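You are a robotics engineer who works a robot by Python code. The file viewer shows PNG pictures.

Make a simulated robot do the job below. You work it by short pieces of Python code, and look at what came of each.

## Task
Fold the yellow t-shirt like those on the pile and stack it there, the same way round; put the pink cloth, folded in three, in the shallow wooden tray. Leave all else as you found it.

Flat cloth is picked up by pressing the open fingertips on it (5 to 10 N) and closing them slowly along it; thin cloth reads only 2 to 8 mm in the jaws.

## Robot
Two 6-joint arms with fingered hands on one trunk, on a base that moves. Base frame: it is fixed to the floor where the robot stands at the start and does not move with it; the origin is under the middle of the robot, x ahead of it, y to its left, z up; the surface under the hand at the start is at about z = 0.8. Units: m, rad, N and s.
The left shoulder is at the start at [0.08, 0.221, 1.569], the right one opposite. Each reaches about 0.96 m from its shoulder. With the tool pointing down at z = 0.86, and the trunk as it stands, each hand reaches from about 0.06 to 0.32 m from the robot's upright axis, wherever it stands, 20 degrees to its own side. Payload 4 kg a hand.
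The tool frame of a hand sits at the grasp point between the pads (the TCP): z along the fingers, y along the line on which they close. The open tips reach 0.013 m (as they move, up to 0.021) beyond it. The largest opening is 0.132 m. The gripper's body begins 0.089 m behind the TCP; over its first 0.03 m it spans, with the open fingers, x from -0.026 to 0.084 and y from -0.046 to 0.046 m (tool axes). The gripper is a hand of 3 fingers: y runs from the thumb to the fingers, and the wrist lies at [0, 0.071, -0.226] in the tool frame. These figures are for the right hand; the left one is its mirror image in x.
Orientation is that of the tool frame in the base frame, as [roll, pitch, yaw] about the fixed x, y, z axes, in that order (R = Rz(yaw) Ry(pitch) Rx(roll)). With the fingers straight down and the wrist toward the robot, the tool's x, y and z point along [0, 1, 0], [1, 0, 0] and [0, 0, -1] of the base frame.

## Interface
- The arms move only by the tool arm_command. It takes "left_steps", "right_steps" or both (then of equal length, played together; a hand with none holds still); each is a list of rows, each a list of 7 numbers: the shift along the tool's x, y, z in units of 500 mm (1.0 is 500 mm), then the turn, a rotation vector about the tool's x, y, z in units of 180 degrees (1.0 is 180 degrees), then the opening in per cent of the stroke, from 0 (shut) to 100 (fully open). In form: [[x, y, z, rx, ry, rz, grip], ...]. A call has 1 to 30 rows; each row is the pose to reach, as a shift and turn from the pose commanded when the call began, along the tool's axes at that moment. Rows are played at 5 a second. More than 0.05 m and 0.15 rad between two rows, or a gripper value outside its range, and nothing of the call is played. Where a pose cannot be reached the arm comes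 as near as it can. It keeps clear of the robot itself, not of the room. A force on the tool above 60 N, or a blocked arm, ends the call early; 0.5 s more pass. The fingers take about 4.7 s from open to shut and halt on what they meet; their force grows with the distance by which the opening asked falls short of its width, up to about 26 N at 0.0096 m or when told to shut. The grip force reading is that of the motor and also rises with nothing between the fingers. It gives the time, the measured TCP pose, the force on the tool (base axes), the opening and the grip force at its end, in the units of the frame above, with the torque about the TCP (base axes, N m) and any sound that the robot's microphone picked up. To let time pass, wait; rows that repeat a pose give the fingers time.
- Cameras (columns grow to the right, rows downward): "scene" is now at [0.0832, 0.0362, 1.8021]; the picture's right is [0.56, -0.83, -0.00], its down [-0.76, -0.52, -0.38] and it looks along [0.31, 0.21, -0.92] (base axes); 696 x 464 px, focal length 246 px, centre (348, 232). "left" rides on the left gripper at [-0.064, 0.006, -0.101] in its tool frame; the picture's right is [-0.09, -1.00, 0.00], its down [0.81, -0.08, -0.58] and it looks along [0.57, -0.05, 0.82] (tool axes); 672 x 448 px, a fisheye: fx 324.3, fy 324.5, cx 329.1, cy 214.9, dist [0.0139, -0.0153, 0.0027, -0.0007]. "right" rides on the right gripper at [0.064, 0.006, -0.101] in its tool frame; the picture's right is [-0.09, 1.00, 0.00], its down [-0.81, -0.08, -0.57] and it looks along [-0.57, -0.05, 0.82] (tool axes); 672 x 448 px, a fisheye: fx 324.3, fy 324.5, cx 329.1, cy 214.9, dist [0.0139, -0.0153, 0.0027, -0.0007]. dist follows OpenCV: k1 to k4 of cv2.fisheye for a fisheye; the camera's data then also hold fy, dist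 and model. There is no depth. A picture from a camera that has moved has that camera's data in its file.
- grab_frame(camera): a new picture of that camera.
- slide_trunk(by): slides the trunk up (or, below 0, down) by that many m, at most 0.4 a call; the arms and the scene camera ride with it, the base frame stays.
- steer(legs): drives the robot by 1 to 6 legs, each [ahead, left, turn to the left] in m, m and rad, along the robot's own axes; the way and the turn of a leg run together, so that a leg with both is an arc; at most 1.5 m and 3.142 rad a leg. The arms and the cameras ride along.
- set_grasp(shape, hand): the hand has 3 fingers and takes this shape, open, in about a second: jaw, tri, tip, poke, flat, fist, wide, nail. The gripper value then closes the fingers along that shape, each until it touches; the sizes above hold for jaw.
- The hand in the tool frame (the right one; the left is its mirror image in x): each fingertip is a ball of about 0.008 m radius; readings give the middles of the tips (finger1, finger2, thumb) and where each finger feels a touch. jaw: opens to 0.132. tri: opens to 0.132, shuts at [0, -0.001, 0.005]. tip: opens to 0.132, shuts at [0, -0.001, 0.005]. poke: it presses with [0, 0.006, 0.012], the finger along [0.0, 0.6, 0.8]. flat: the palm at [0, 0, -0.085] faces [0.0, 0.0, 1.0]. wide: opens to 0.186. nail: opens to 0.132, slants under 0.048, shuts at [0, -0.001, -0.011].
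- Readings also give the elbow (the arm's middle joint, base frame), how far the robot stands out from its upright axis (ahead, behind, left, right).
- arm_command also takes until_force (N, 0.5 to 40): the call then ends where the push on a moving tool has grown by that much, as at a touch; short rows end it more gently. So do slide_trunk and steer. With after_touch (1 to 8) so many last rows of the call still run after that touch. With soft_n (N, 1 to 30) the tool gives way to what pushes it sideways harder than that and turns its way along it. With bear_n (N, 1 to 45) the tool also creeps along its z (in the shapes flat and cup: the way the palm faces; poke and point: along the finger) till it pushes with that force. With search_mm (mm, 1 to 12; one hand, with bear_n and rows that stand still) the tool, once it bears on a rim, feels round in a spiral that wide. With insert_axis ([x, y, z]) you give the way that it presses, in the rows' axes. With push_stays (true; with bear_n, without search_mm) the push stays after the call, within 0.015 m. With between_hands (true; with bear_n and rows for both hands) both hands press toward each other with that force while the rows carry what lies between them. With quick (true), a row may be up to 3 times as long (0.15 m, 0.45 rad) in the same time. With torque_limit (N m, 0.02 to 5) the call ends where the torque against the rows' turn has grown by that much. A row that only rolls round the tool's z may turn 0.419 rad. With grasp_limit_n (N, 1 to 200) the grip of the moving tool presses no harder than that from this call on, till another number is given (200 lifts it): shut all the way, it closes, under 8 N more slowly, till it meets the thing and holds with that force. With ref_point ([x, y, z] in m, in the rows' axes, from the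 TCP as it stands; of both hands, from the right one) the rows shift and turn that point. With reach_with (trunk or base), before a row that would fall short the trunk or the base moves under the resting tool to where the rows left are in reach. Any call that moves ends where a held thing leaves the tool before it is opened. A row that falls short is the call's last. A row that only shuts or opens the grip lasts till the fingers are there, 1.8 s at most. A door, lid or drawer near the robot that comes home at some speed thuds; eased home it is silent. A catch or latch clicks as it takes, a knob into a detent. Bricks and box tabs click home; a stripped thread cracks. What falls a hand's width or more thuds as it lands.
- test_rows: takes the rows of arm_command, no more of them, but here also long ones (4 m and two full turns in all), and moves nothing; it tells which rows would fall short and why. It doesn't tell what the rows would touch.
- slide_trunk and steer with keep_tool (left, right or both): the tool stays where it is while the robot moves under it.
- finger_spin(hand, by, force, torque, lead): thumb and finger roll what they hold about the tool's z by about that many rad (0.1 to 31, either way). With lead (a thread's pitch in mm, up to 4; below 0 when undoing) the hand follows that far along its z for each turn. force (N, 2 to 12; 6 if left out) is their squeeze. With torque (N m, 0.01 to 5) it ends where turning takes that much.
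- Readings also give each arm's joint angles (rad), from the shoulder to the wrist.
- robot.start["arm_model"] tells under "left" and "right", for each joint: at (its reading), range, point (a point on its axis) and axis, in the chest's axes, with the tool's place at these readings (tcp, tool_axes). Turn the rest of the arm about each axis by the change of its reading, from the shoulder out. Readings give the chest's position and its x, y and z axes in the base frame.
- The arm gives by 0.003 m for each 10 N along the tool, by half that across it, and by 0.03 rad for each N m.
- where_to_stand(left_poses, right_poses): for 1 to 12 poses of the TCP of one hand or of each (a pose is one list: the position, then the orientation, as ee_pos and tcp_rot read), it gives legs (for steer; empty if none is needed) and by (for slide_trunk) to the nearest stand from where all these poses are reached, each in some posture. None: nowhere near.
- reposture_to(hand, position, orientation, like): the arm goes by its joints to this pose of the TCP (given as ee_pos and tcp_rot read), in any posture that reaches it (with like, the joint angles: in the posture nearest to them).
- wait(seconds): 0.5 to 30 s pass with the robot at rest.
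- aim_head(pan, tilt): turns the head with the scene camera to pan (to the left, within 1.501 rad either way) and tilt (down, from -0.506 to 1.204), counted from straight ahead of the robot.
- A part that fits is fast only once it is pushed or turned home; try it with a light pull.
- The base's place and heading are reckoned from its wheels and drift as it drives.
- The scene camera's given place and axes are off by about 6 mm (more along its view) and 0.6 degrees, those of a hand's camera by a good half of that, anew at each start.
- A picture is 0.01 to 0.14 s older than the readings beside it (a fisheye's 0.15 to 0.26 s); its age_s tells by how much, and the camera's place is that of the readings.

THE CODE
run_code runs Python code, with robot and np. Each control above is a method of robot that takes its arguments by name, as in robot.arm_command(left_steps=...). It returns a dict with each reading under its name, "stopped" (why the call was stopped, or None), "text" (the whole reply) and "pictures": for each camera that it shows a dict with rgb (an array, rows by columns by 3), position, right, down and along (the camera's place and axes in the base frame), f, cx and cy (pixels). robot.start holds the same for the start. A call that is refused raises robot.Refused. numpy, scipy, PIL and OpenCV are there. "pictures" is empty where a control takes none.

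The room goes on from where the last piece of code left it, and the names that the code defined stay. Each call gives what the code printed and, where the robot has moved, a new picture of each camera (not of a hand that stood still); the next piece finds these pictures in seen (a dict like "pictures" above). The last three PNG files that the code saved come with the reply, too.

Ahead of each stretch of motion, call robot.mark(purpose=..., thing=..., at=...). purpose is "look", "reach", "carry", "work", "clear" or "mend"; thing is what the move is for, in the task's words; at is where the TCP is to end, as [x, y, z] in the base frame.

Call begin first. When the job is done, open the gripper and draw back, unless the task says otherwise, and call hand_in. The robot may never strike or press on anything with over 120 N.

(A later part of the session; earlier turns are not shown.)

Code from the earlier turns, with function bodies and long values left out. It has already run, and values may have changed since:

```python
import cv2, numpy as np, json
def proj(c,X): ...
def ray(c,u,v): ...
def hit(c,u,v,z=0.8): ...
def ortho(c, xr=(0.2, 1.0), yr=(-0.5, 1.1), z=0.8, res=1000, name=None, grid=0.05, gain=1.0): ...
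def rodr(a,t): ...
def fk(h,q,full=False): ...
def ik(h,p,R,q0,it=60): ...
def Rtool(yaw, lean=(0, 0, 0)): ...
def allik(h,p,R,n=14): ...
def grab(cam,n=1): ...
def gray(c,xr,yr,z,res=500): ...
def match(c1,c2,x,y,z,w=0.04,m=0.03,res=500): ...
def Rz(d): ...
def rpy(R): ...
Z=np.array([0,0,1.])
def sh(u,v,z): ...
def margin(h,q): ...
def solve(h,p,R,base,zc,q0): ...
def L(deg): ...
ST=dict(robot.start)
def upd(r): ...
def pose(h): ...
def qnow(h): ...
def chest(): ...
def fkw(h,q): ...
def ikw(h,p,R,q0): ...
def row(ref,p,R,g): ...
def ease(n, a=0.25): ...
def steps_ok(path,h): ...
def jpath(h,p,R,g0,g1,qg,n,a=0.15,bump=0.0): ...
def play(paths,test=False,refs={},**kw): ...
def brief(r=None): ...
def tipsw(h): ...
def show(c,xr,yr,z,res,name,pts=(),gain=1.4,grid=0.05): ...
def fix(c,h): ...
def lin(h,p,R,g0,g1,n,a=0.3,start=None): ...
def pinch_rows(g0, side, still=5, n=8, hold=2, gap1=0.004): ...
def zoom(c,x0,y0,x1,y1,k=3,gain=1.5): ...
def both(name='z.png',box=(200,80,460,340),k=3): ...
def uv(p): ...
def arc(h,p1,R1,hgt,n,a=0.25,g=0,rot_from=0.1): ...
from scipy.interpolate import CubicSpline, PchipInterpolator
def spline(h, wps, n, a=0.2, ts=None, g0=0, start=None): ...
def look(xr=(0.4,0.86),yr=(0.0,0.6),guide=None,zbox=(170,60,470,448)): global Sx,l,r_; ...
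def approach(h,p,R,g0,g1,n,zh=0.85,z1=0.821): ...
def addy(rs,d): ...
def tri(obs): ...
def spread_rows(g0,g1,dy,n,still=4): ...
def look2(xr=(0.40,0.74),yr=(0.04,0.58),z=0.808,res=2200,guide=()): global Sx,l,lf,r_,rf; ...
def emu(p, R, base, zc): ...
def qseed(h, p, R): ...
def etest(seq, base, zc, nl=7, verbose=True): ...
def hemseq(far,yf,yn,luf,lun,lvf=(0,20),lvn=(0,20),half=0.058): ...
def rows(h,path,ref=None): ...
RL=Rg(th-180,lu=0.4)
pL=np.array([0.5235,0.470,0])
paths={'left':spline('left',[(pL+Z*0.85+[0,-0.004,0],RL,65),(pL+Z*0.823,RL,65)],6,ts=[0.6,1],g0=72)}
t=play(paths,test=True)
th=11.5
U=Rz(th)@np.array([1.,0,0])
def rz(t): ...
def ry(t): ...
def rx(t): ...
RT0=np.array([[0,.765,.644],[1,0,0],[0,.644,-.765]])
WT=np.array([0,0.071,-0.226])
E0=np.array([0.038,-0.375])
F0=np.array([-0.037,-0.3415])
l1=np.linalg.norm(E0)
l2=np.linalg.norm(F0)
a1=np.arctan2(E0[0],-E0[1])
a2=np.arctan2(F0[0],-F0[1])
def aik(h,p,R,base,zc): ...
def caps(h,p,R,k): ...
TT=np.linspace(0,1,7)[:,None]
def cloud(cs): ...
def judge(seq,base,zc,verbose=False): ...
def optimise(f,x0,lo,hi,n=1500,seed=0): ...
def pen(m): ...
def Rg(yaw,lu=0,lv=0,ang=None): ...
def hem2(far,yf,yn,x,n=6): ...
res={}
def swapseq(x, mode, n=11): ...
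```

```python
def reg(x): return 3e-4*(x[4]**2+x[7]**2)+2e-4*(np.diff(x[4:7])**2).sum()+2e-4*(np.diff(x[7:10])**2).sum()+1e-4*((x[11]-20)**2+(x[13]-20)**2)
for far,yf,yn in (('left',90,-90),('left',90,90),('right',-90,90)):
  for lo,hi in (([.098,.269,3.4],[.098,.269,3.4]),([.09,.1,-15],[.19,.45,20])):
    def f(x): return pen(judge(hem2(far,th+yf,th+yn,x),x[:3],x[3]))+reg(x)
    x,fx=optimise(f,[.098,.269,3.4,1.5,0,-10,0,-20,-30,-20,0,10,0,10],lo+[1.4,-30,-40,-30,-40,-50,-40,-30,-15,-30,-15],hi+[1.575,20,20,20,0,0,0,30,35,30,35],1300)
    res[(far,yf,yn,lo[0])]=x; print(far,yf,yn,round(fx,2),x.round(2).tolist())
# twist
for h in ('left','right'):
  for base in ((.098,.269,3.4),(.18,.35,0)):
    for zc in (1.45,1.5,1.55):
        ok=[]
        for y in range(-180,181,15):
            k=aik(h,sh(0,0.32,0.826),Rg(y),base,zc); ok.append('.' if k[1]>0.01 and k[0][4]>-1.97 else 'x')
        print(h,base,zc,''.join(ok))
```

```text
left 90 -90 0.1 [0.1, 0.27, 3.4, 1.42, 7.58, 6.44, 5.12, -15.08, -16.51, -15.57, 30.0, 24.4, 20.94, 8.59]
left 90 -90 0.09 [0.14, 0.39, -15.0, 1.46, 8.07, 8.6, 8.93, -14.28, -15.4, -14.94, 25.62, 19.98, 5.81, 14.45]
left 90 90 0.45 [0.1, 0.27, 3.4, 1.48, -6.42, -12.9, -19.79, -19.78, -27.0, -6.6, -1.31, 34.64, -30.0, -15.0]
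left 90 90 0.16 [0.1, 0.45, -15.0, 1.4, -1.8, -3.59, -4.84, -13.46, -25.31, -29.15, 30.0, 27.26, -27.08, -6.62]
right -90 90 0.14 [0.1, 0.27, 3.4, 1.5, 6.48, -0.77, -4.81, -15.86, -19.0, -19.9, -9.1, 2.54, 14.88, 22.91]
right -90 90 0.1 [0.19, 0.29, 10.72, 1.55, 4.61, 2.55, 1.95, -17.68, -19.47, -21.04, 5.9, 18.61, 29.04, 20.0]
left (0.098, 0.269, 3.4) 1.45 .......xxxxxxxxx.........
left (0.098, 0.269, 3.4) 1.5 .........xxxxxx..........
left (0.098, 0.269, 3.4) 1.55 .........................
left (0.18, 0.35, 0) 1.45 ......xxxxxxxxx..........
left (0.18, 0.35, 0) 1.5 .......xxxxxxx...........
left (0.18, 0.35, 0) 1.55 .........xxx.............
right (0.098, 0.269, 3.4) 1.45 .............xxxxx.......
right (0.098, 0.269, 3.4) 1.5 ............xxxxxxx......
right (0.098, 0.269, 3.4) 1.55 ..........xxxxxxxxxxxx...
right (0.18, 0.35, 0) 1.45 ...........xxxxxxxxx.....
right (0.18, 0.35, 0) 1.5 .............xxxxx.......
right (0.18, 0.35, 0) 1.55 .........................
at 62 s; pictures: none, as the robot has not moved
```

```python
def carryseq(far,yf,yn,x,pick):
    near='left' if far=='right' else 'right'; seq=[]; e=Rz(4)@np.array([1.,0,0])
    c0=np.array([pick[0],pick[1],0.82]); C=[c0,c0+[0,-0.06,0.14],np.array([(pick[0]+0.705)/2,(pick[1]-0.15)/2,1.06]),np.array([0.705,-0.08,1.06]),np.array([0.712,-0.18,0.97]),np.array([0.716,-0.25,0.86])]
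    for i,c in enumerate(C):
        I=lambda a:np.interp(i,[0,3,5],a)
        seq.append({far:(c+0.06*e,Rg(4+yf,I(x[4:7]),I([0,x[10],x[11]]),4)),near:(c-0.06*e,Rg(4+yn,I(x[7:10]),I([0,x[12],x[13]]),4))})
    return seq
def reg2(x): return 3e-4*(x[4]**2+x[7]**2)+3e-4*(np.diff(x[4:7])**2).sum()+3e-4*(np.diff(x[7:10])**2).sum()+1e-4*((x[11]+20)**2+(x[13]+20)**2)
for far,yf,yn in (('left',90,-90),('left',90,90),('right',-90,-90),('right',-90,90)):
  for pick in ((0.60,0.25),):
    def f(x): return pen(judge(carryseq(far,yf,yn,x,pick),x[:3],x[3]))+reg2(x)
    x,fx=optimise(f,[.18,0,0,1.5,0,-10,0,-20,-30,-20,0,-10,0,-10],[.09,-.07,-20,1.4,-30,-40,-30,-40,-50,-40,-30,-35,-30,-35],[.2,.27,20,1.575,20,20,20,0,0,0,30,20,30,20],1300)
    res[('c',far,yf,yn)]=x; print('carry',far,yf,yn,round(fx,2),x.round(2).tolist())
for far,yf,yn in (('left',90,-90),('left',-90,-90)):
    def f(x): return pen(judge(hem2(far,th+yf,th+yn,x),x[:3],x[3]))+reg(x)
    x,fx=optimise(f,[.098,.269,3.4,1.4487,0,-10,0,-20,-30,-20,0,10,0,10],[.098,.269,3.4,1.4487,-30,-40,-30,-45,-55,-45,-30,-15,-30,-15],[.098,.269,3.4,1.4487,20,20,20,0,0,0,30,35,30,35],1300)
    res[('h',far,yf,yn)]=x; print('hem',far,yf,yn,round(fx,2),x.round(2).tolist())
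judge(hem2('left',th+90,th-90,res[('h','left',90,-90)]),(.098,.269,3.4),1.4487,True);
```

```text
carry left 90 -90 0.45 [0.2, 0.03, -15.28, 1.51, -4.0, -9.99, -14.62, -34.45, -34.78, -36.22, 26.57, 2.62, -30.0, -23.35]
carry left 90 90 5.35 [0.2, 0.16, -20.0, 1.5, 15.19, -17.28, -17.91, -40.0, -42.95, -35.27, 30.0, 20.0, -30.0, -23.97]
carry right -90 -90 0.91 [0.13, -0.07, 12.11, 1.43, -14.18, -19.9, -25.45, -30.64, -43.07, -12.84, -30.0, -35.0, 30.0, 20.0]
carry right -90 90 0.22 [0.2, -0.05, 15.02, 1.49, -1.86, -0.31, 3.19, -22.3, -28.15, -37.22, -17.94, -32.29, 20.52, -12.47]
hem left 90 -90 0.14 [0.1, 0.27, 3.4, 1.45, 1.63, 1.92, 1.98, -19.88, -20.52, -20.61, 17.63, 23.66, -7.16, 8.99]
hem left -90 -90 6.31 [0.1, 0.27, 3.4, 1.45, -20.89, -20.19, -10.14, -45.0, -55.0, -45.0, 30.0, 35.0, 14.92, -2.86]
clr 0.023 ('l', [-0.6, 0.59, 0.73, 0.65, -0.94, 2.03], np.float64(0.025)) ('r', [0.15, -0.23, 1.77, 0.77, -1.48, 1.11], np.float64(0.208))
clr 0.028 ('l', [-0.51, 0.4, 1.32, 0.68, -1.24, 2.16], np.float64(0.108)) ('r', [0.06, -0.25, 2.06, 0.8, -1.62, 1.37], np.float64(0.288))
clr 0.036 ('l', [-0.29, 0.25, 1.68, 0.85, -1.48, 2.14], np.float64(0.187)) ('r', [-0.24, -0.22, 2.22, 0.75, -1.54, 1.71], np.float64(0.334))
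clr 0.039 ('l', [-0.0, 0.15, 1.81, 1.03, -1.67, 1.99], np.float64(0.217)) ('r', [-0.64, -0.12, 2.15, 0.51, -1.36, 2.02], np.float64(0.313))
clr 0.035 ('l', [0.24, 0.11, 1.68, 1.1, -1.79, 1.74], np.float64(0.185)) ('r', [-0.91, 0.04, 1.86, 0.27, -1.21, 2.2], np.float64(0.23))
clr 0.025 ('l', [0.34, 0.14, 1.37, 1.09, -1.75, 1.44], np.float64(0.117)) ('r', [-1.01, 0.14, 1.49, 0.16, -1.02, 2.25], np.float64(0.143))
at 62 s; pictures: none, as the robot has not moved
```

```python
def basenow(): b=ST['robot x, y, heading']; return (b[0],b[1],np.degrees(b[2])),ST['chest position'][2]
def qfor(h,p,R):
    q,e=ikw(h,p,R,aik(h,p,R,*basenow())[0]); assert e<2e-3,(h,e,q); return q
def jspline(h,qs,ts,gs,n,a=0.15,g0=0,pend=None):
    q0=qnow(h); f=PchipInterpolator([0]+list(ts),np.array([q0]+list(qs))); p0,R0_=pose(h); dp0=p0-fkw(h,q0)[0]; out=[]
    for s in ease(n,a):
        pp,RR=fkw(h,f(s)); out.append((pp+dp0*(1-s),RR,float(np.interp(s,[0]+list(ts),[g0]+list(gs)))))
    return out
def audit(paths):
    n=len(next(iter(paths.values()))); seq=[{h:(paths[h][i][:2] if h in paths else pose(h)) for h in ('left','right')} for i in range(n)]
    b,zc=basenow(); m=judge(seq,b,zc); low={}
    for h in paths:
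        zz=[]
        for p,R,g in paths[h]:
            A,ra=cloud(caps(h,p,R,aik(h,p,R,b,zc))[1:]); w=g*0.00066+0.008
            zz.append(min((A[:,2]-ra).min(),min((p+R@np.array([sx,sy*w,0.005]))[2] for sx in(-.012,.012) for sy in (-1,1))-0.008))
        low[h]=np.round(zz,3)
    print('clear',(m[:,0]*0.025).round(3)); print('low',low); print('steps',[np.round(steps_ok(paths[h],h),3) for h in paths])
G1=34
RLh=Rg(th+90,lu=2,lv=-4); RRh=Rg(th-90,lu=-23,lv=0)
pLh=sh(0.054,0.024,0); pRh=sh(-0.058,0.027,0)
ql=qfor('left',pLh+Z*0.868,RLh); qr=qfor('right',pRh+Z*0.862-U*0.012,RRh)
pl,Rl=pose('left')
ql1=qfor('left',pl+Z*0.05,Rg(th-168)); qlm=(ql1+ql)/2+np.array([0.15,0,0.12,0,-0.2,0])
qr0=qnow('right'); qrm=(qr0+qr)/2+np.array([0.15,-0.05,0.05,0,-0.1,0])
paths={'left':jspline('left',[ql1,qlm,ql],[0.1,0.52,1],[98,65,G1],30,a=0.1,g0=98),'right':jspline('right',[qrm,qr],[0.48,1],[45,G1],30,a=0.1,g0=66)}
audit(paths); print(np.array([np.r_[a[0],b[0]] for a,b in zip(paths['left'],paths['right'])])[::2])
print(play(paths,test=True))
```

```text
clear [0.147 0.149 0.153 0.161 0.169 0.177 0.175 0.154 0.138 0.128 0.128 0.136 0.139 0.13  0.129 0.135 0.144 0.155 0.168 0.165 0.154 0.141 0.128 0.114 0.099 0.082 0.065 0.049
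 0.041 0.038]
low {'left': array([0.808, 0.82 , 0.839, 0.853, 0.853, 0.851, 0.849, 0.848, 0.849, 0.853, 0.859, 0.866, 0.874, 0.882, 0.887, 0.89 , 0.889, 0.887, 0.884, 0.88 , 0.876, 0.871, 0.866,
       0.861, 0.857, 0.855, 0.853, 0.853, 0.853, 0.852]), 'right': array([0.871, 0.866, 0.861, 0.856, 0.854, 0.853, 0.854, 0.856, 0.86 , 0.863, 0.867, 0.871, 0.875, 0.878, 0.879, 0.878, 0.876, 0.873, 0.87 , 0.866, 0.862, 0.858, 0.854,
       0.851, 0.848, 0.846, 0.845, 0.844, 0.845, 0.845])}
steps [array([0.037, 0.261]), array([0.012, 0.205])]
[[0.524 0.471 0.822 0.595 0.17  0.884]
 [0.525 0.477 0.852 0.582 0.174 0.88 ]
 [0.529 0.461 0.868 0.572 0.181 0.883]
 [0.552 0.422 0.873 0.572 0.185 0.891]
 [0.596 0.378 0.887 0.579 0.183 0.903]
 [0.652 0.346 0.91  0.589 0.176 0.913]
 [0.708 0.334 0.933 0.599 0.166 0.921]
 [0.751 0.337 0.945 0.607 0.154 0.923]
 [0.775 0.341 0.944 0.61  0.141 0.92 ]
 [0.785 0.335 0.934 0.608 0.127 0.912]
 [0.78  0.316 0.918 0.599 0.114 0.901]
 [0.761 0.282 0.899 0.585 0.106 0.888]
 [0.73  0.236 0.883 0.566 0.103 0.876]
 [0.687 0.18  0.872 0.545 0.105 0.866]
 [0.654 0.139 0.868 0.53  0.111 0.862]]
every row is in reach
left fingertips at the last pose, as now bent (base frame): [[0.646, 0.204, 0.864], [0.623, 0.198, 0.864], [0.662, 0.064, 0.856]]
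right fingertips at the last pose, as now bent (base frame): [[0.551, 0.064, 0.862], [0.53, 0.06, 0.853], [0.519, 0.164, 0.858]]
at 62 s; pictures: scene
```

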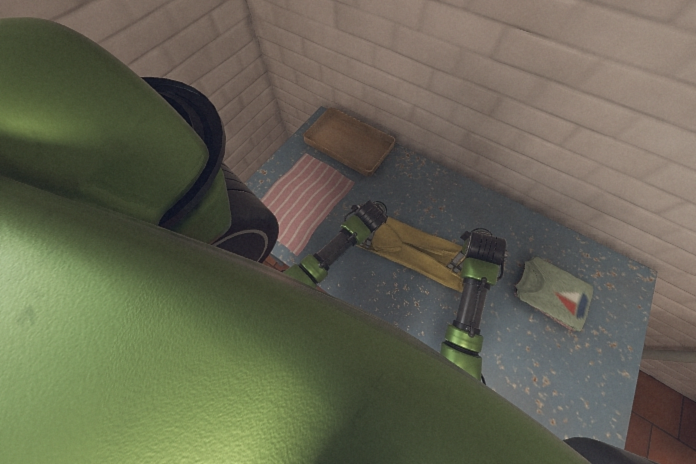

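```python
ql1=qfor('left',pl+Z*0.055,Rg(th-176)); qlm=(ql1+ql)/2+np.array([0.1,-0.05,0.22,0,-0.2,0])
paths={'left':jspline('left',[ql1,qlm,ql],[0.11,0.53,1],[98,65,G1],30,a=0.1,g0=98),'right':jspline('right',[qrm,qr],[0.48,1],[45,G1],30,a=0.1,g0=66)}
audit(paths); t=play(paths,test=True); print(t)
if t.startswith('every'):
    robot.mark(purpose='reach',thing='yellow t-shirt',at=list(pLh+Z*0.868))
    r=play(paths,quick=True); brief()
    look2(xr=(0.46,0.74),yr=(0.02,0.36),res=3000,guide=list(tipsw('left'))+list(tipsw('right')))
```

```text
clear [0.147 0.151 0.158 0.169 0.18  0.189 0.196 0.174 0.15  0.128 0.114 0.111 0.119 0.124 0.115 0.114 0.119 0.128 0.14  0.143 0.132 0.121 0.11  0.098 0.086 0.072 0.058 0.047
 0.04  0.038]
low {'left': array([0.809, 0.821, 0.841, 0.857, 0.857, 0.854, 0.852, 0.851, 0.853, 0.858, 0.867, 0.878, 0.891, 0.902, 0.912, 0.918, 0.919, 0.917, 0.913, 0.907, 0.899, 0.891, 0.882,
       0.874, 0.866, 0.86 , 0.856, 0.854, 0.853, 0.852]), 'right': array([0.871, 0.866, 0.861, 0.856, 0.854, 0.853, 0.854, 0.856, 0.86 , 0.863, 0.867, 0.871, 0.875, 0.878, 0.879, 0.878, 0.876, 0.873, 0.87 , 0.866, 0.862, 0.858, 0.854,
       0.851, 0.848, 0.846, 0.845, 0.844, 0.845, 0.845])}
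steps [array([0.04 , 0.291]), array([0.012, 0.205])]
every row is in reach
left fingertips at the last pose, as now bent (base frame): [[0.646, 0.204, 0.864], [0.623, 0.198, 0.864], [0.662, 0.064, 0.856]]
right fingertips at the last pose, as now bent (base frame): [[0.551, 0.064, 0.862], [0.53, 0.06, 0.853], [0.519, 0.164, 0.858]]
t 63.2 stopped stopped in row 4 (left hand): the held thing left the tool; the commanded pose is now the measured one chest [0.0985, 0.2692, 1.4487] base [0.0982, 0.269, 0.059]
left [0.5273, 0.4721, 0.8653] [-3.136, 0.0, -1.318] F [-0.4, 0.0, -0.4] gap 0.1291 gf 0.1 q [-0.197 -0.229  1.957 -0.283 -1.08  -2.702] 
    tips [[-0.0124, 0.0731, 0.005], [0.0114, 0.0731, 0.0059], [0.0006, -0.0733, 0.0035]]
right [0.577, 0.1769, 0.8805] [2.988, 0.255, -1.978] F [-0.7, -0.4, 0.1] gap 0.0831 gf 0.0 q [-0.187 -0.106  1.89  -0.155 -1.206 -2.405] 
    tips [[0.0117, 0.049, 0.0038], [-0.0117, 0.0494, 0.005], [-0.0002, -0.0503, 0.0036]]
at 63 s; pictures: scene, right, left, o1.png, o2.png, z.png
```

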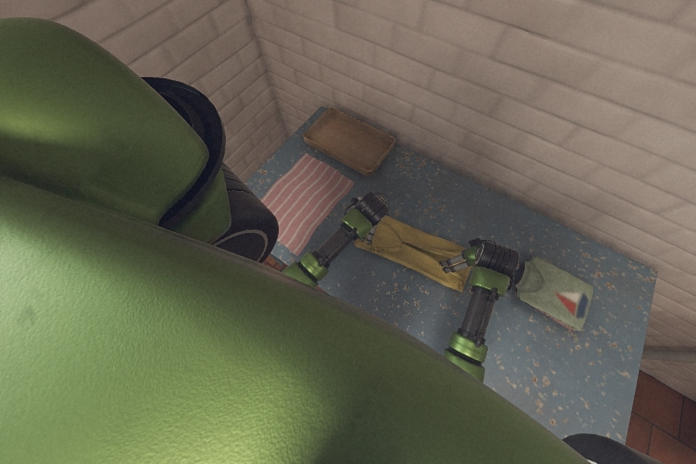

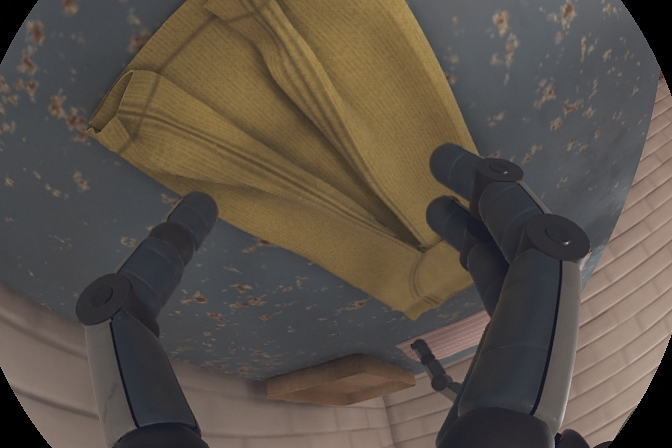

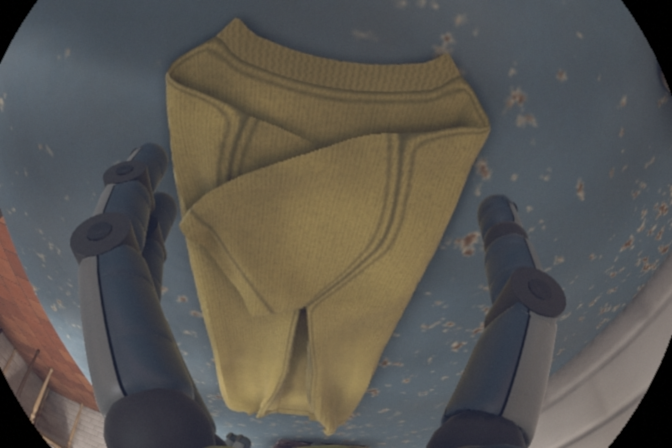

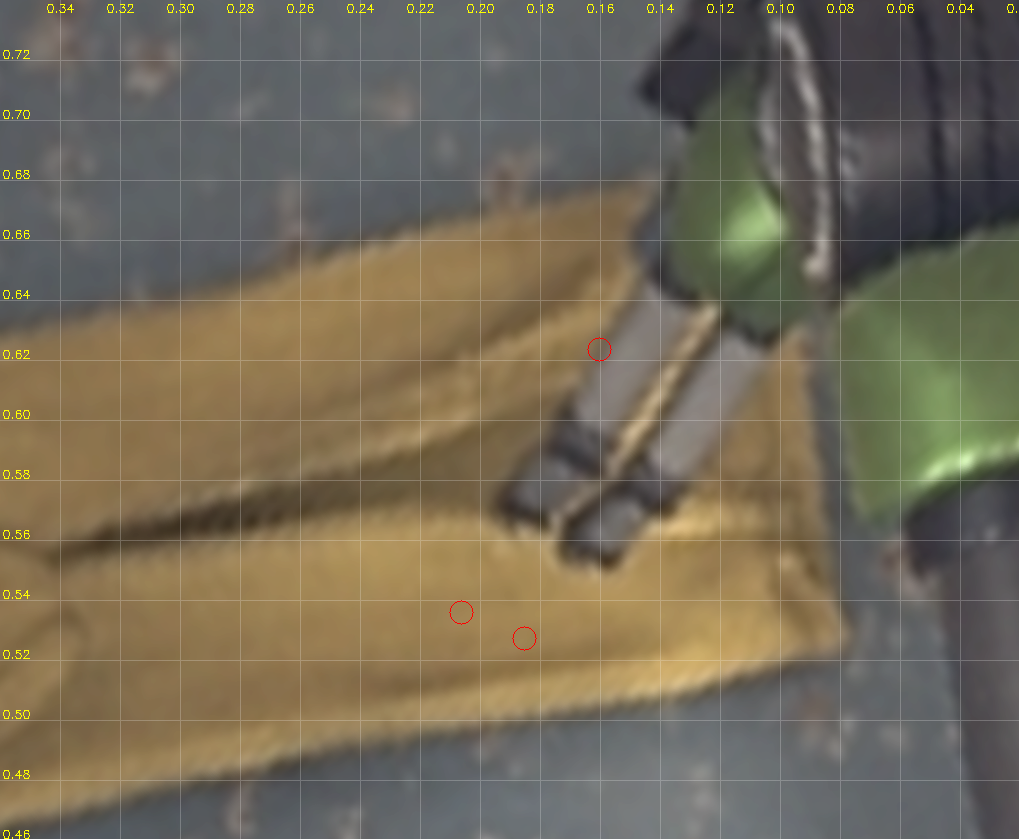

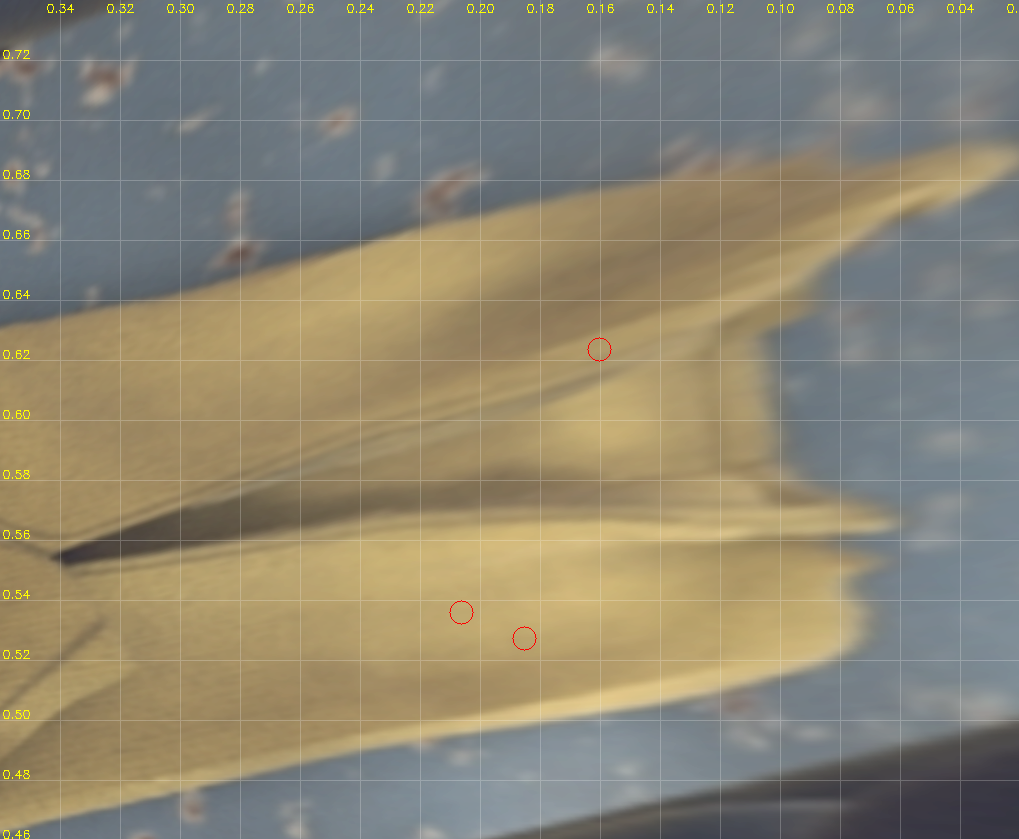

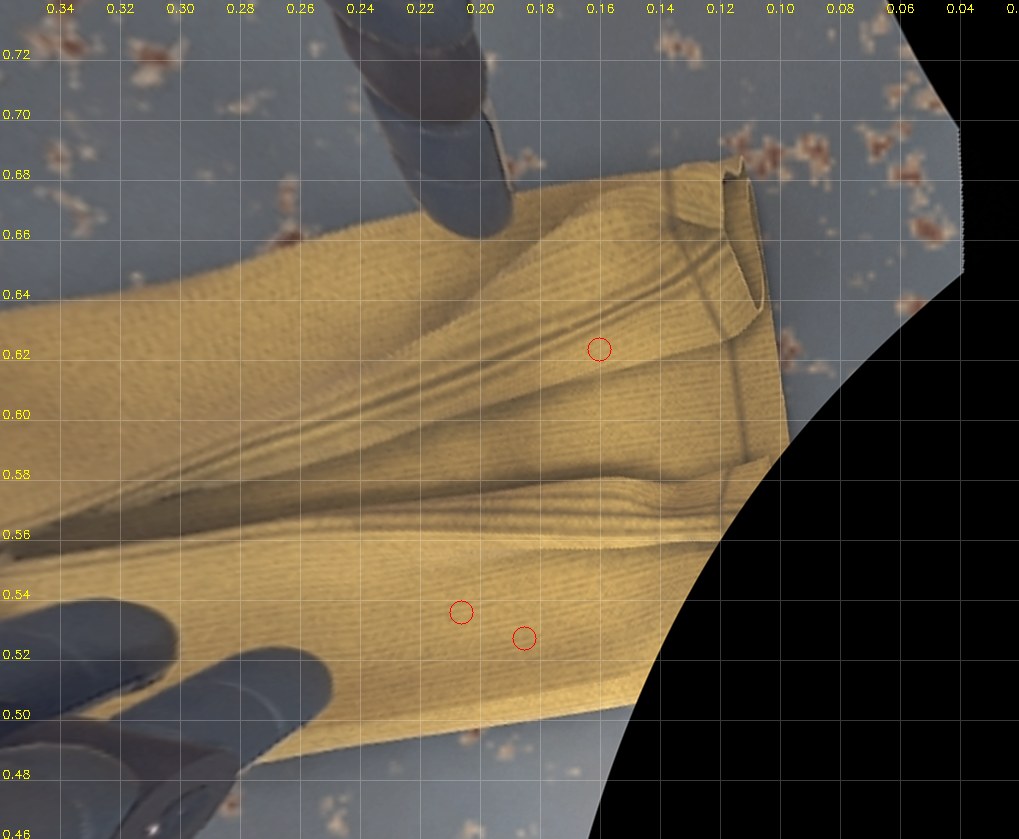

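```python
qlm=(qnow('left')+ql)/2+np.array([0.1,-0.05,0.24,0,-0.2,0]); qrm=(qnow('right')+qr)/2+np.array([0.12,-0.05,0.06,0,-0.1,0])
paths={'left':jspline('left',[qlm,ql],[0.48,1],[62,G1],28,a=0.14,g0=97),'right':jspline('right',[qrm,qr],[0.48,1],[45,G1],28,a=0.14,g0=63)}
audit(paths); t=play(paths,test=True); print(t)
if t.startswith('every'):
    r=play(paths,quick=True); brief()
    look2(xr=(0.46,0.74),yr=(0.02,0.36),res=3000,guide=list(tipsw('left'))+list(tipsw('right')))
```

```text
clear [0.167 0.17  0.175 0.17  0.145 0.126 0.114 0.109 0.112 0.119 0.126 0.118 0.114 0.117 0.123 0.134 0.146 0.141 0.129 0.118 0.106 0.093 0.081 0.067 0.054 0.045 0.039 0.038]
low {'left': array([0.852, 0.853, 0.854, 0.857, 0.861, 0.866, 0.873, 0.88 , 0.889, 0.897, 0.906, 0.915, 0.923, 0.928, 0.929, 0.926, 0.921, 0.914, 0.905, 0.895, 0.885, 0.875, 0.867,
       0.86 , 0.856, 0.854, 0.853, 0.852]), 'right': array([0.857, 0.856, 0.854, 0.854, 0.855, 0.857, 0.86 , 0.864, 0.868, 0.872, 0.876, 0.88 , 0.881, 0.881, 0.88 , 0.878, 0.875, 0.871, 0.867, 0.863, 0.859, 0.855, 0.852,
       0.849, 0.846, 0.845, 0.845, 0.845])}
steps [array([0.033, 0.232]), array([0.013, 0.202])]
every row is in reach
left fingertips at the last pose, as now bent (base frame): [[0.647, 0.207, 0.867], [0.624, 0.202, 0.868], [0.665, 0.062, 0.858]]
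right fingertips at the last pose, as now bent (base frame): [[0.551, 0.066, 0.862], [0.529, 0.062, 0.852], [0.52, 0.161, 0.858]]
t 70.0 stopped None chest [0.0995, 0.268, 1.4487] base [0.0982, 0.269, 0.059]
left [0.65, 0.1331, 0.8671] [3.072, -0.035, -2.938] F [0.2, -0.2, -0.1] gap 0.0456 gf 0.0 q [-0.625  0.555  0.976  0.51  -1.136  2.225] 
    tips [[-0.0119, 0.0313, 0.0048], [0.0126, 0.0314, 0.0044], [-0.0008, -0.0316, 0.0043]]
right [0.5281, 0.1109, 0.8613] [-3.14, -0.4, 0.2] F [-1.3, -0.9, 0.4] gap 0.0449 gf 0.0 q [ 0.168 -0.309  1.962  0.78  -1.538  1.136] 
    tips [[0.012, 0.031, 0.0047], [-0.0114, 0.0319, 0.0059], [-0.0001, -0.0319, 0.0045]]
at 70 s; pictures: scene, right, left, o1.png, o2.png, z.png
```

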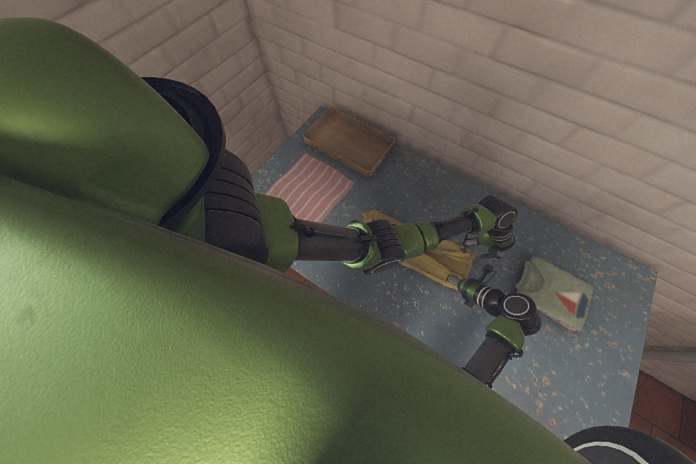

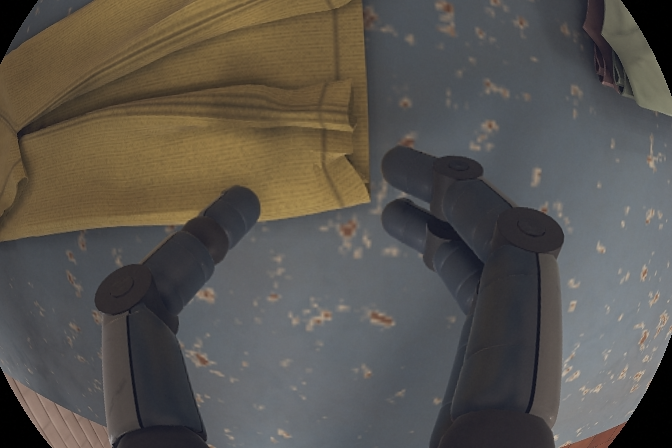

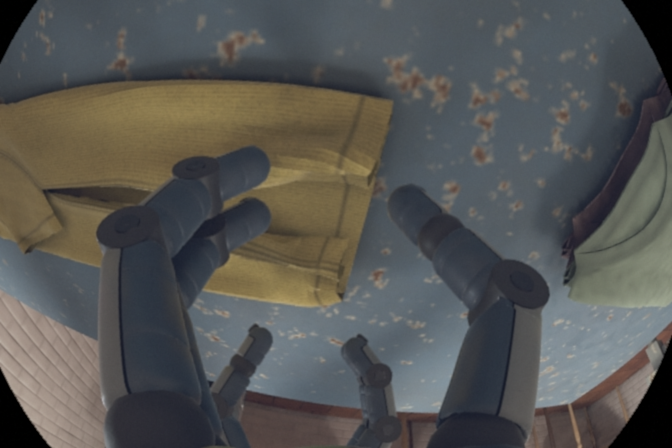

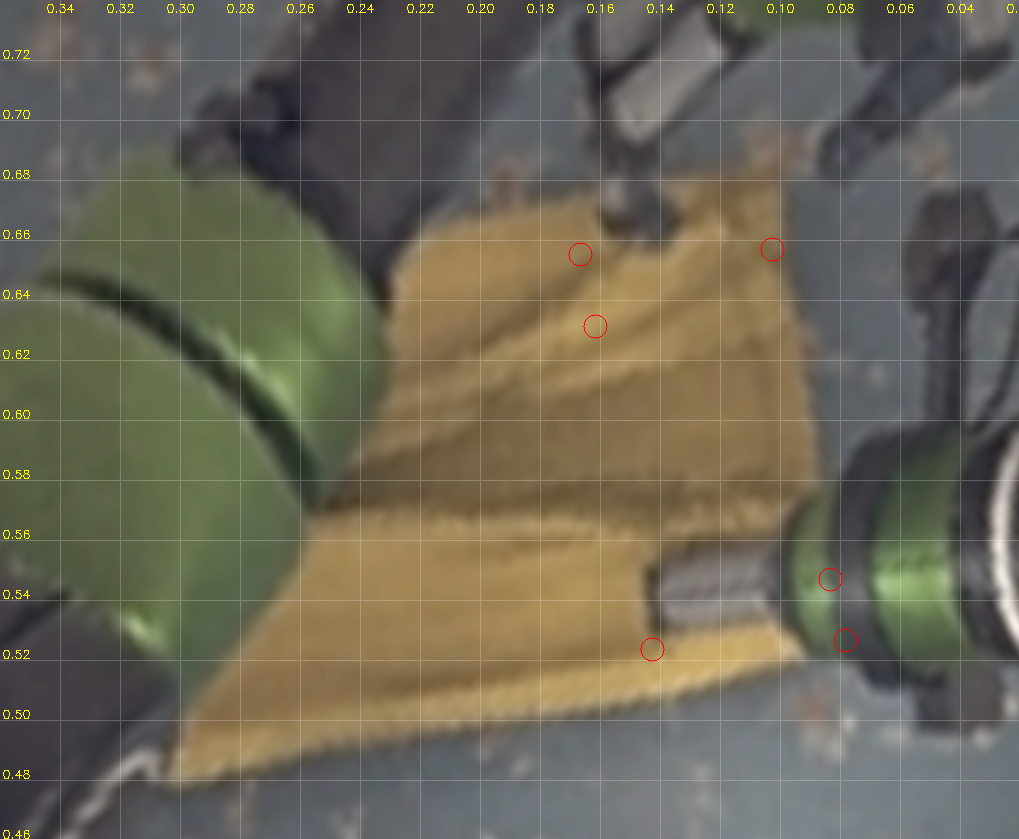

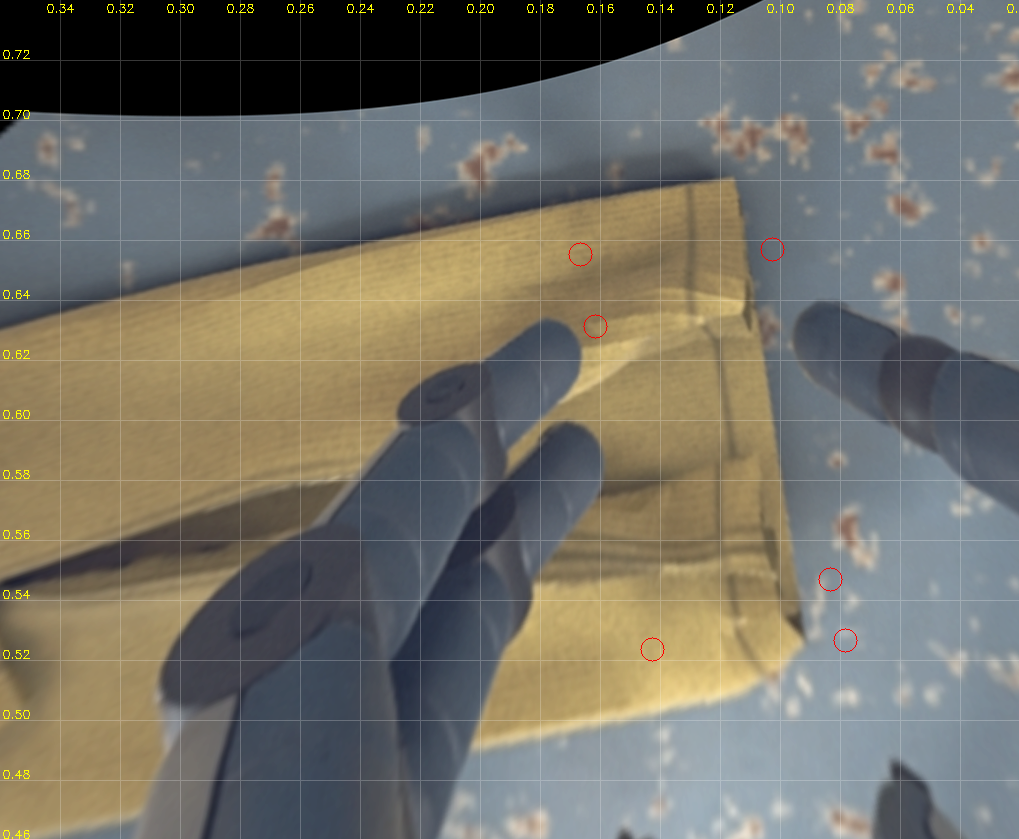

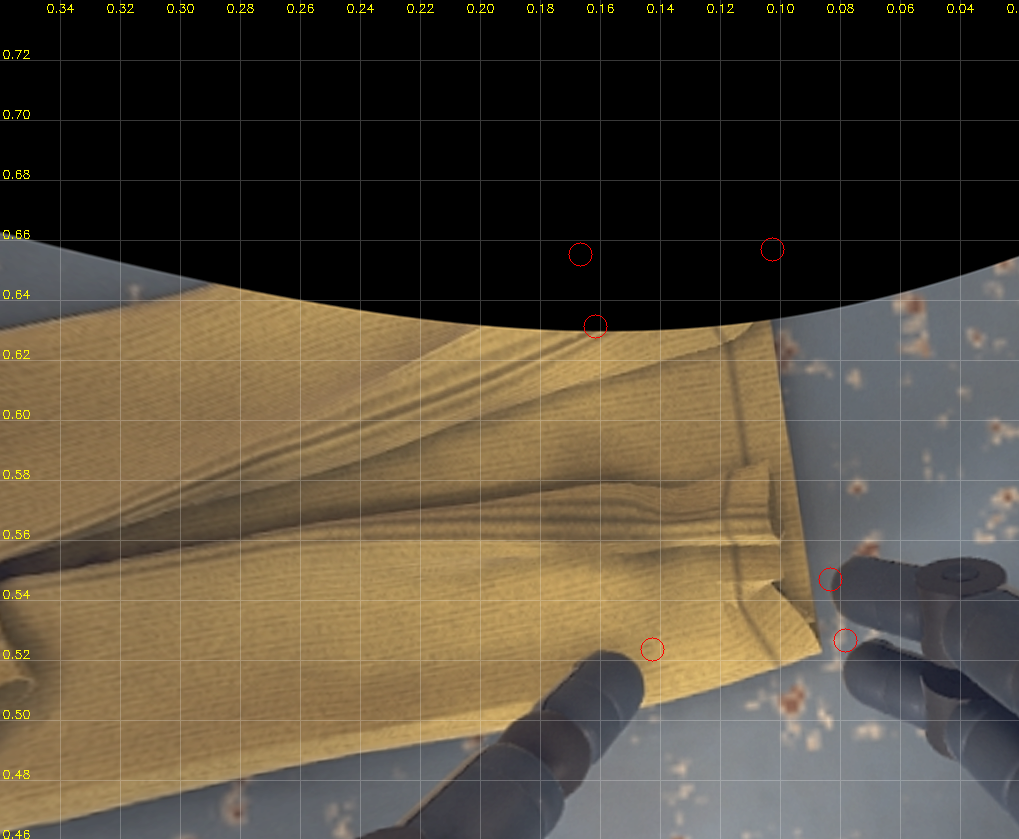

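```python
pL=sh(0.054,0.025,0.824); pR=sh(-0.060,0.031,0.824)
paths={'left':lin('left',pL,RLh,G1,G1,5),'right':lin('right',pR,RRh,G1,G1,5)}
t=play(paths,test=True); print(t)
if t.startswith('every'):
    robot.mark(purpose='reach',thing='yellow t-shirt',at=list(pL-Z*0.008))
    r=play(paths); brief()
    if r['stopped'] is None:
        r=upd(robot.arm_command(left_steps=pinch_rows(G1,1,still=4,n=9,gap1=0.008),right_steps=pinch_rows(G1,-1,still=4,n=9,gap1=0.008),bear_n=7)); brief(); both();
        print(uv(pose('left')[0]),uv(pose('right')[0]))
```

```text
every row is in reach
left fingertips at the last pose, as now bent (base frame): [[0.656, 0.167, 0.821], [0.632, 0.162, 0.822], [0.656, 0.103, 0.818]]
right fingertips at the last pose, as now bent (base frame): [[0.556, 0.09, 0.825], [0.535, 0.086, 0.814], [0.533, 0.15, 0.82]]
t 71.4 stopped None chest [0.0996, 0.268, 1.4487] base [0.0982, 0.269, 0.059]
left [0.6507, 0.1346, 0.8248] [3.072, -0.035, -2.938] F [1.0, -0.5, 0.5] gap 0.0456 gf 0.0 q [-0.621  0.595  0.78   0.553 -1.004  2.133] 
    tips [[-0.0119, 0.0313, 0.0048], [0.0126, 0.0314, 0.0044], [-0.0008, -0.0316, 0.0043]]
right [0.537, 0.1171, 0.824] [-3.14, -0.4, 0.2] F [-0.9, -1.1, 0.8] gap 0.0449 gf 0.0 q [ 0.141 -0.279  1.829  0.784 -1.449  1.082] 
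    tips [[0.012, 0.031, 0.0047], [-0.0114, 0.0319, 0.0059], [-0.0001, -0.0319, 0.0045]]
t 75.1 stopped None chest [0.098, 0.2678, 1.4488] base [0.0982, 0.2691, 0.059]
left [0.6462, 0.1523, 0.8152] [3.072, -0.033, -2.939] F [0.2, -0.5, 6.4] gap 0.0137 gf 26.1 q [-0.599  0.553  0.822  0.562 -1.014  2.108] 
    tips [[-0.0127, 0.0092, 0.0024], [0.0121, 0.0099, 0.0025], [-0.0002, -0.0088, 0.0003]]
right [0.5382, 0.1355, 0.8167] [3.138, -0.401, 0.2] F [-0.9, -4.7, 8.5] gap 0.0113 gf 25.6 q [ 0.072 -0.274  1.803  0.777 -1.381  1.115] 
    tips [[0.0116, 0.0083, 0.0025], [-0.0115, 0.0088, 0.003], [-0.0003, -0.006, -0.0004]]
[0.054 0.043 0.815] [-0.055  0.048  0.817]
at 75 s; pictures: scene, right, left, z.png
```

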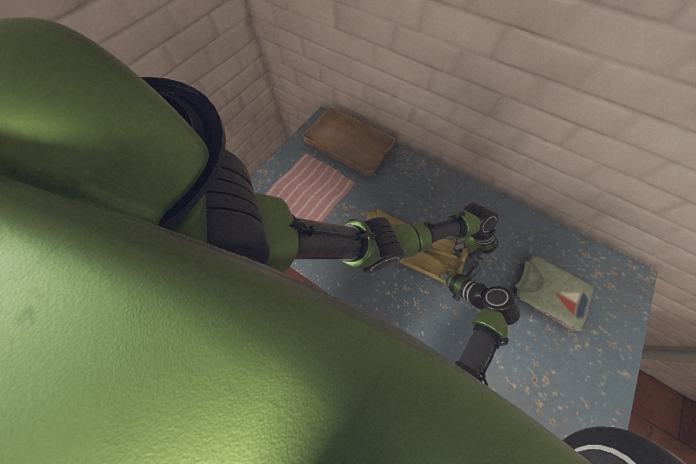

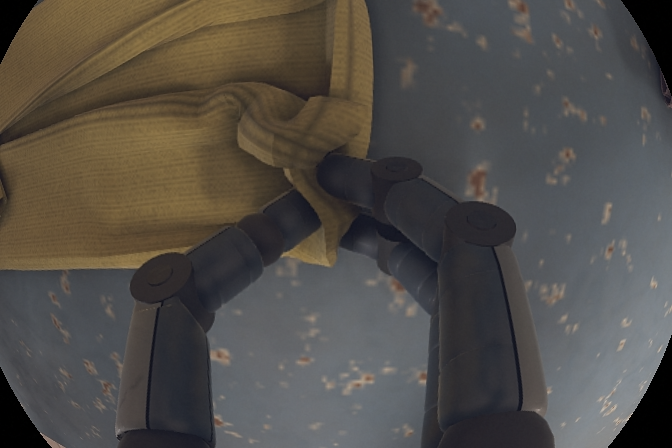

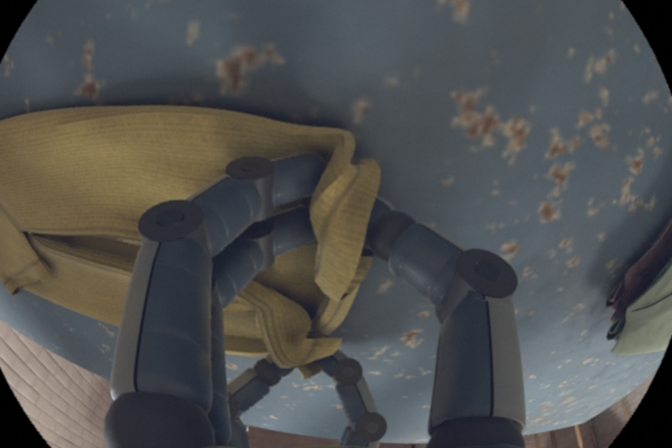

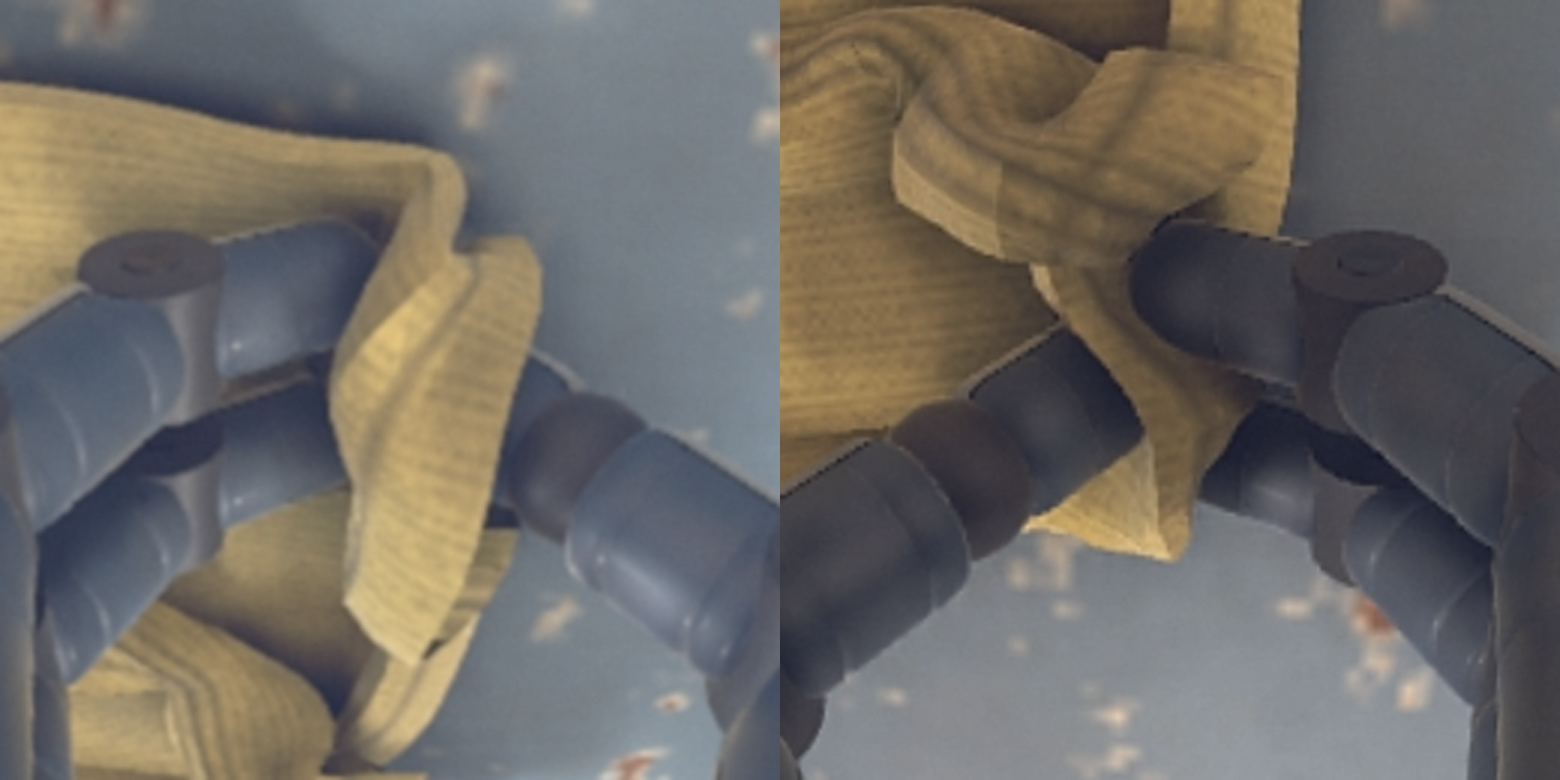

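```python
wp=[(0.055,0.865),(0.11,0.94),(0.205,0.975),(0.29,0.95),(0.345,0.885)]
lvl=[-2,6,16,21,24]; lvr=[-1,-3,-3,4,12]; ts=[0.14,0.38,0.62,0.82,1]
paths={'left':spline('left',[(sh(0.055,v,z),Rg(th+90,2,a),0) for (v,z),a in zip(wp,lvl)],22,ts=ts),
       'right':spline('right',[(sh(-0.056,v+0.004,z),Rg(th-90,-23,a),0) for (v,z),a in zip(wp,lvr)],22,ts=ts)}
audit(paths); t=play(paths,test=True); print(t)
if t.startswith('every'):
    robot.mark(purpose='work',thing='yellow t-shirt',at=list(paths['left'][-1][0]))
    r=play(paths); brief()
    guide=[sh(u,v,0) for u in (-0.083,0.083) for v in (0.2,0.3,0.407)]
    look2(xr=(0.40,0.70),yr=(0.2,0.6),res=2800,guide=guide)
```

```text
clear [0.023 0.023 0.024 0.025 0.026 0.026 0.027 0.028 0.029 0.03  0.031 0.033 0.035 0.034 0.034 0.034 0.033 0.032 0.032 0.031 0.031 0.031]
low {'left': array([0.804, 0.811, 0.822, 0.838, 0.858, 0.878, 0.896, 0.912, 0.927, 0.94 , 0.95 , 0.957, 0.96 , 0.958, 0.953, 0.943, 0.928, 0.909, 0.892, 0.879, 0.871, 0.869]), 'right': array([0.802, 0.808, 0.819, 0.835, 0.854, 0.873, 0.892, 0.909, 0.924, 0.937, 0.947, 0.954, 0.957, 0.957, 0.951, 0.941, 0.926, 0.907, 0.89 , 0.877, 0.869, 0.866])}
steps [array([0.026, 0.041]), array([0.026, 0.043])]
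every row is in reach
left fingertips at the last pose, as now bent (base frame): [[0.597, 0.458, 0.876], [0.574, 0.453, 0.877], [0.588, 0.441, 0.887]]
right fingertips at the last pose, as now bent (base frame): [[0.49, 0.426, 0.886], [0.469, 0.419, 0.877], [0.475, 0.437, 0.881]]
t 80.7 stopped None chest [0.099, 0.2705, 1.4487] base [0.0982, 0.2691, 0.059]
left [0.5867, 0.4494, 0.8833] [-2.728, -0.035, -2.956] F [0.4, 1.2, -0.2] gap 0.0129 gf 26.3 q [ 0.204  0.086  1.55   1.115 -1.684  1.623] 
    tips [[-0.0127, 0.0092, 0.0024], [0.0121, 0.0099, 0.0025], [0.0005, -0.0079, 0.0002]]
right [0.4764, 0.4309, 0.8824] [2.922, -0.396, 0.29] F [-0.5, -1.4, 1.2] gap 0.0066 gf 11.7 q [-0.962  0.021  1.735  0.124 -1.155  2.189] 
    tips [[0.0123, 0.0076, 0.0045], [-0.012, 0.009, 0.0049], [-0.0004, -0.0072, 0.0013]]
at 81 s; pictures: scene, right, left, o1.png, o2.png, z.png
```

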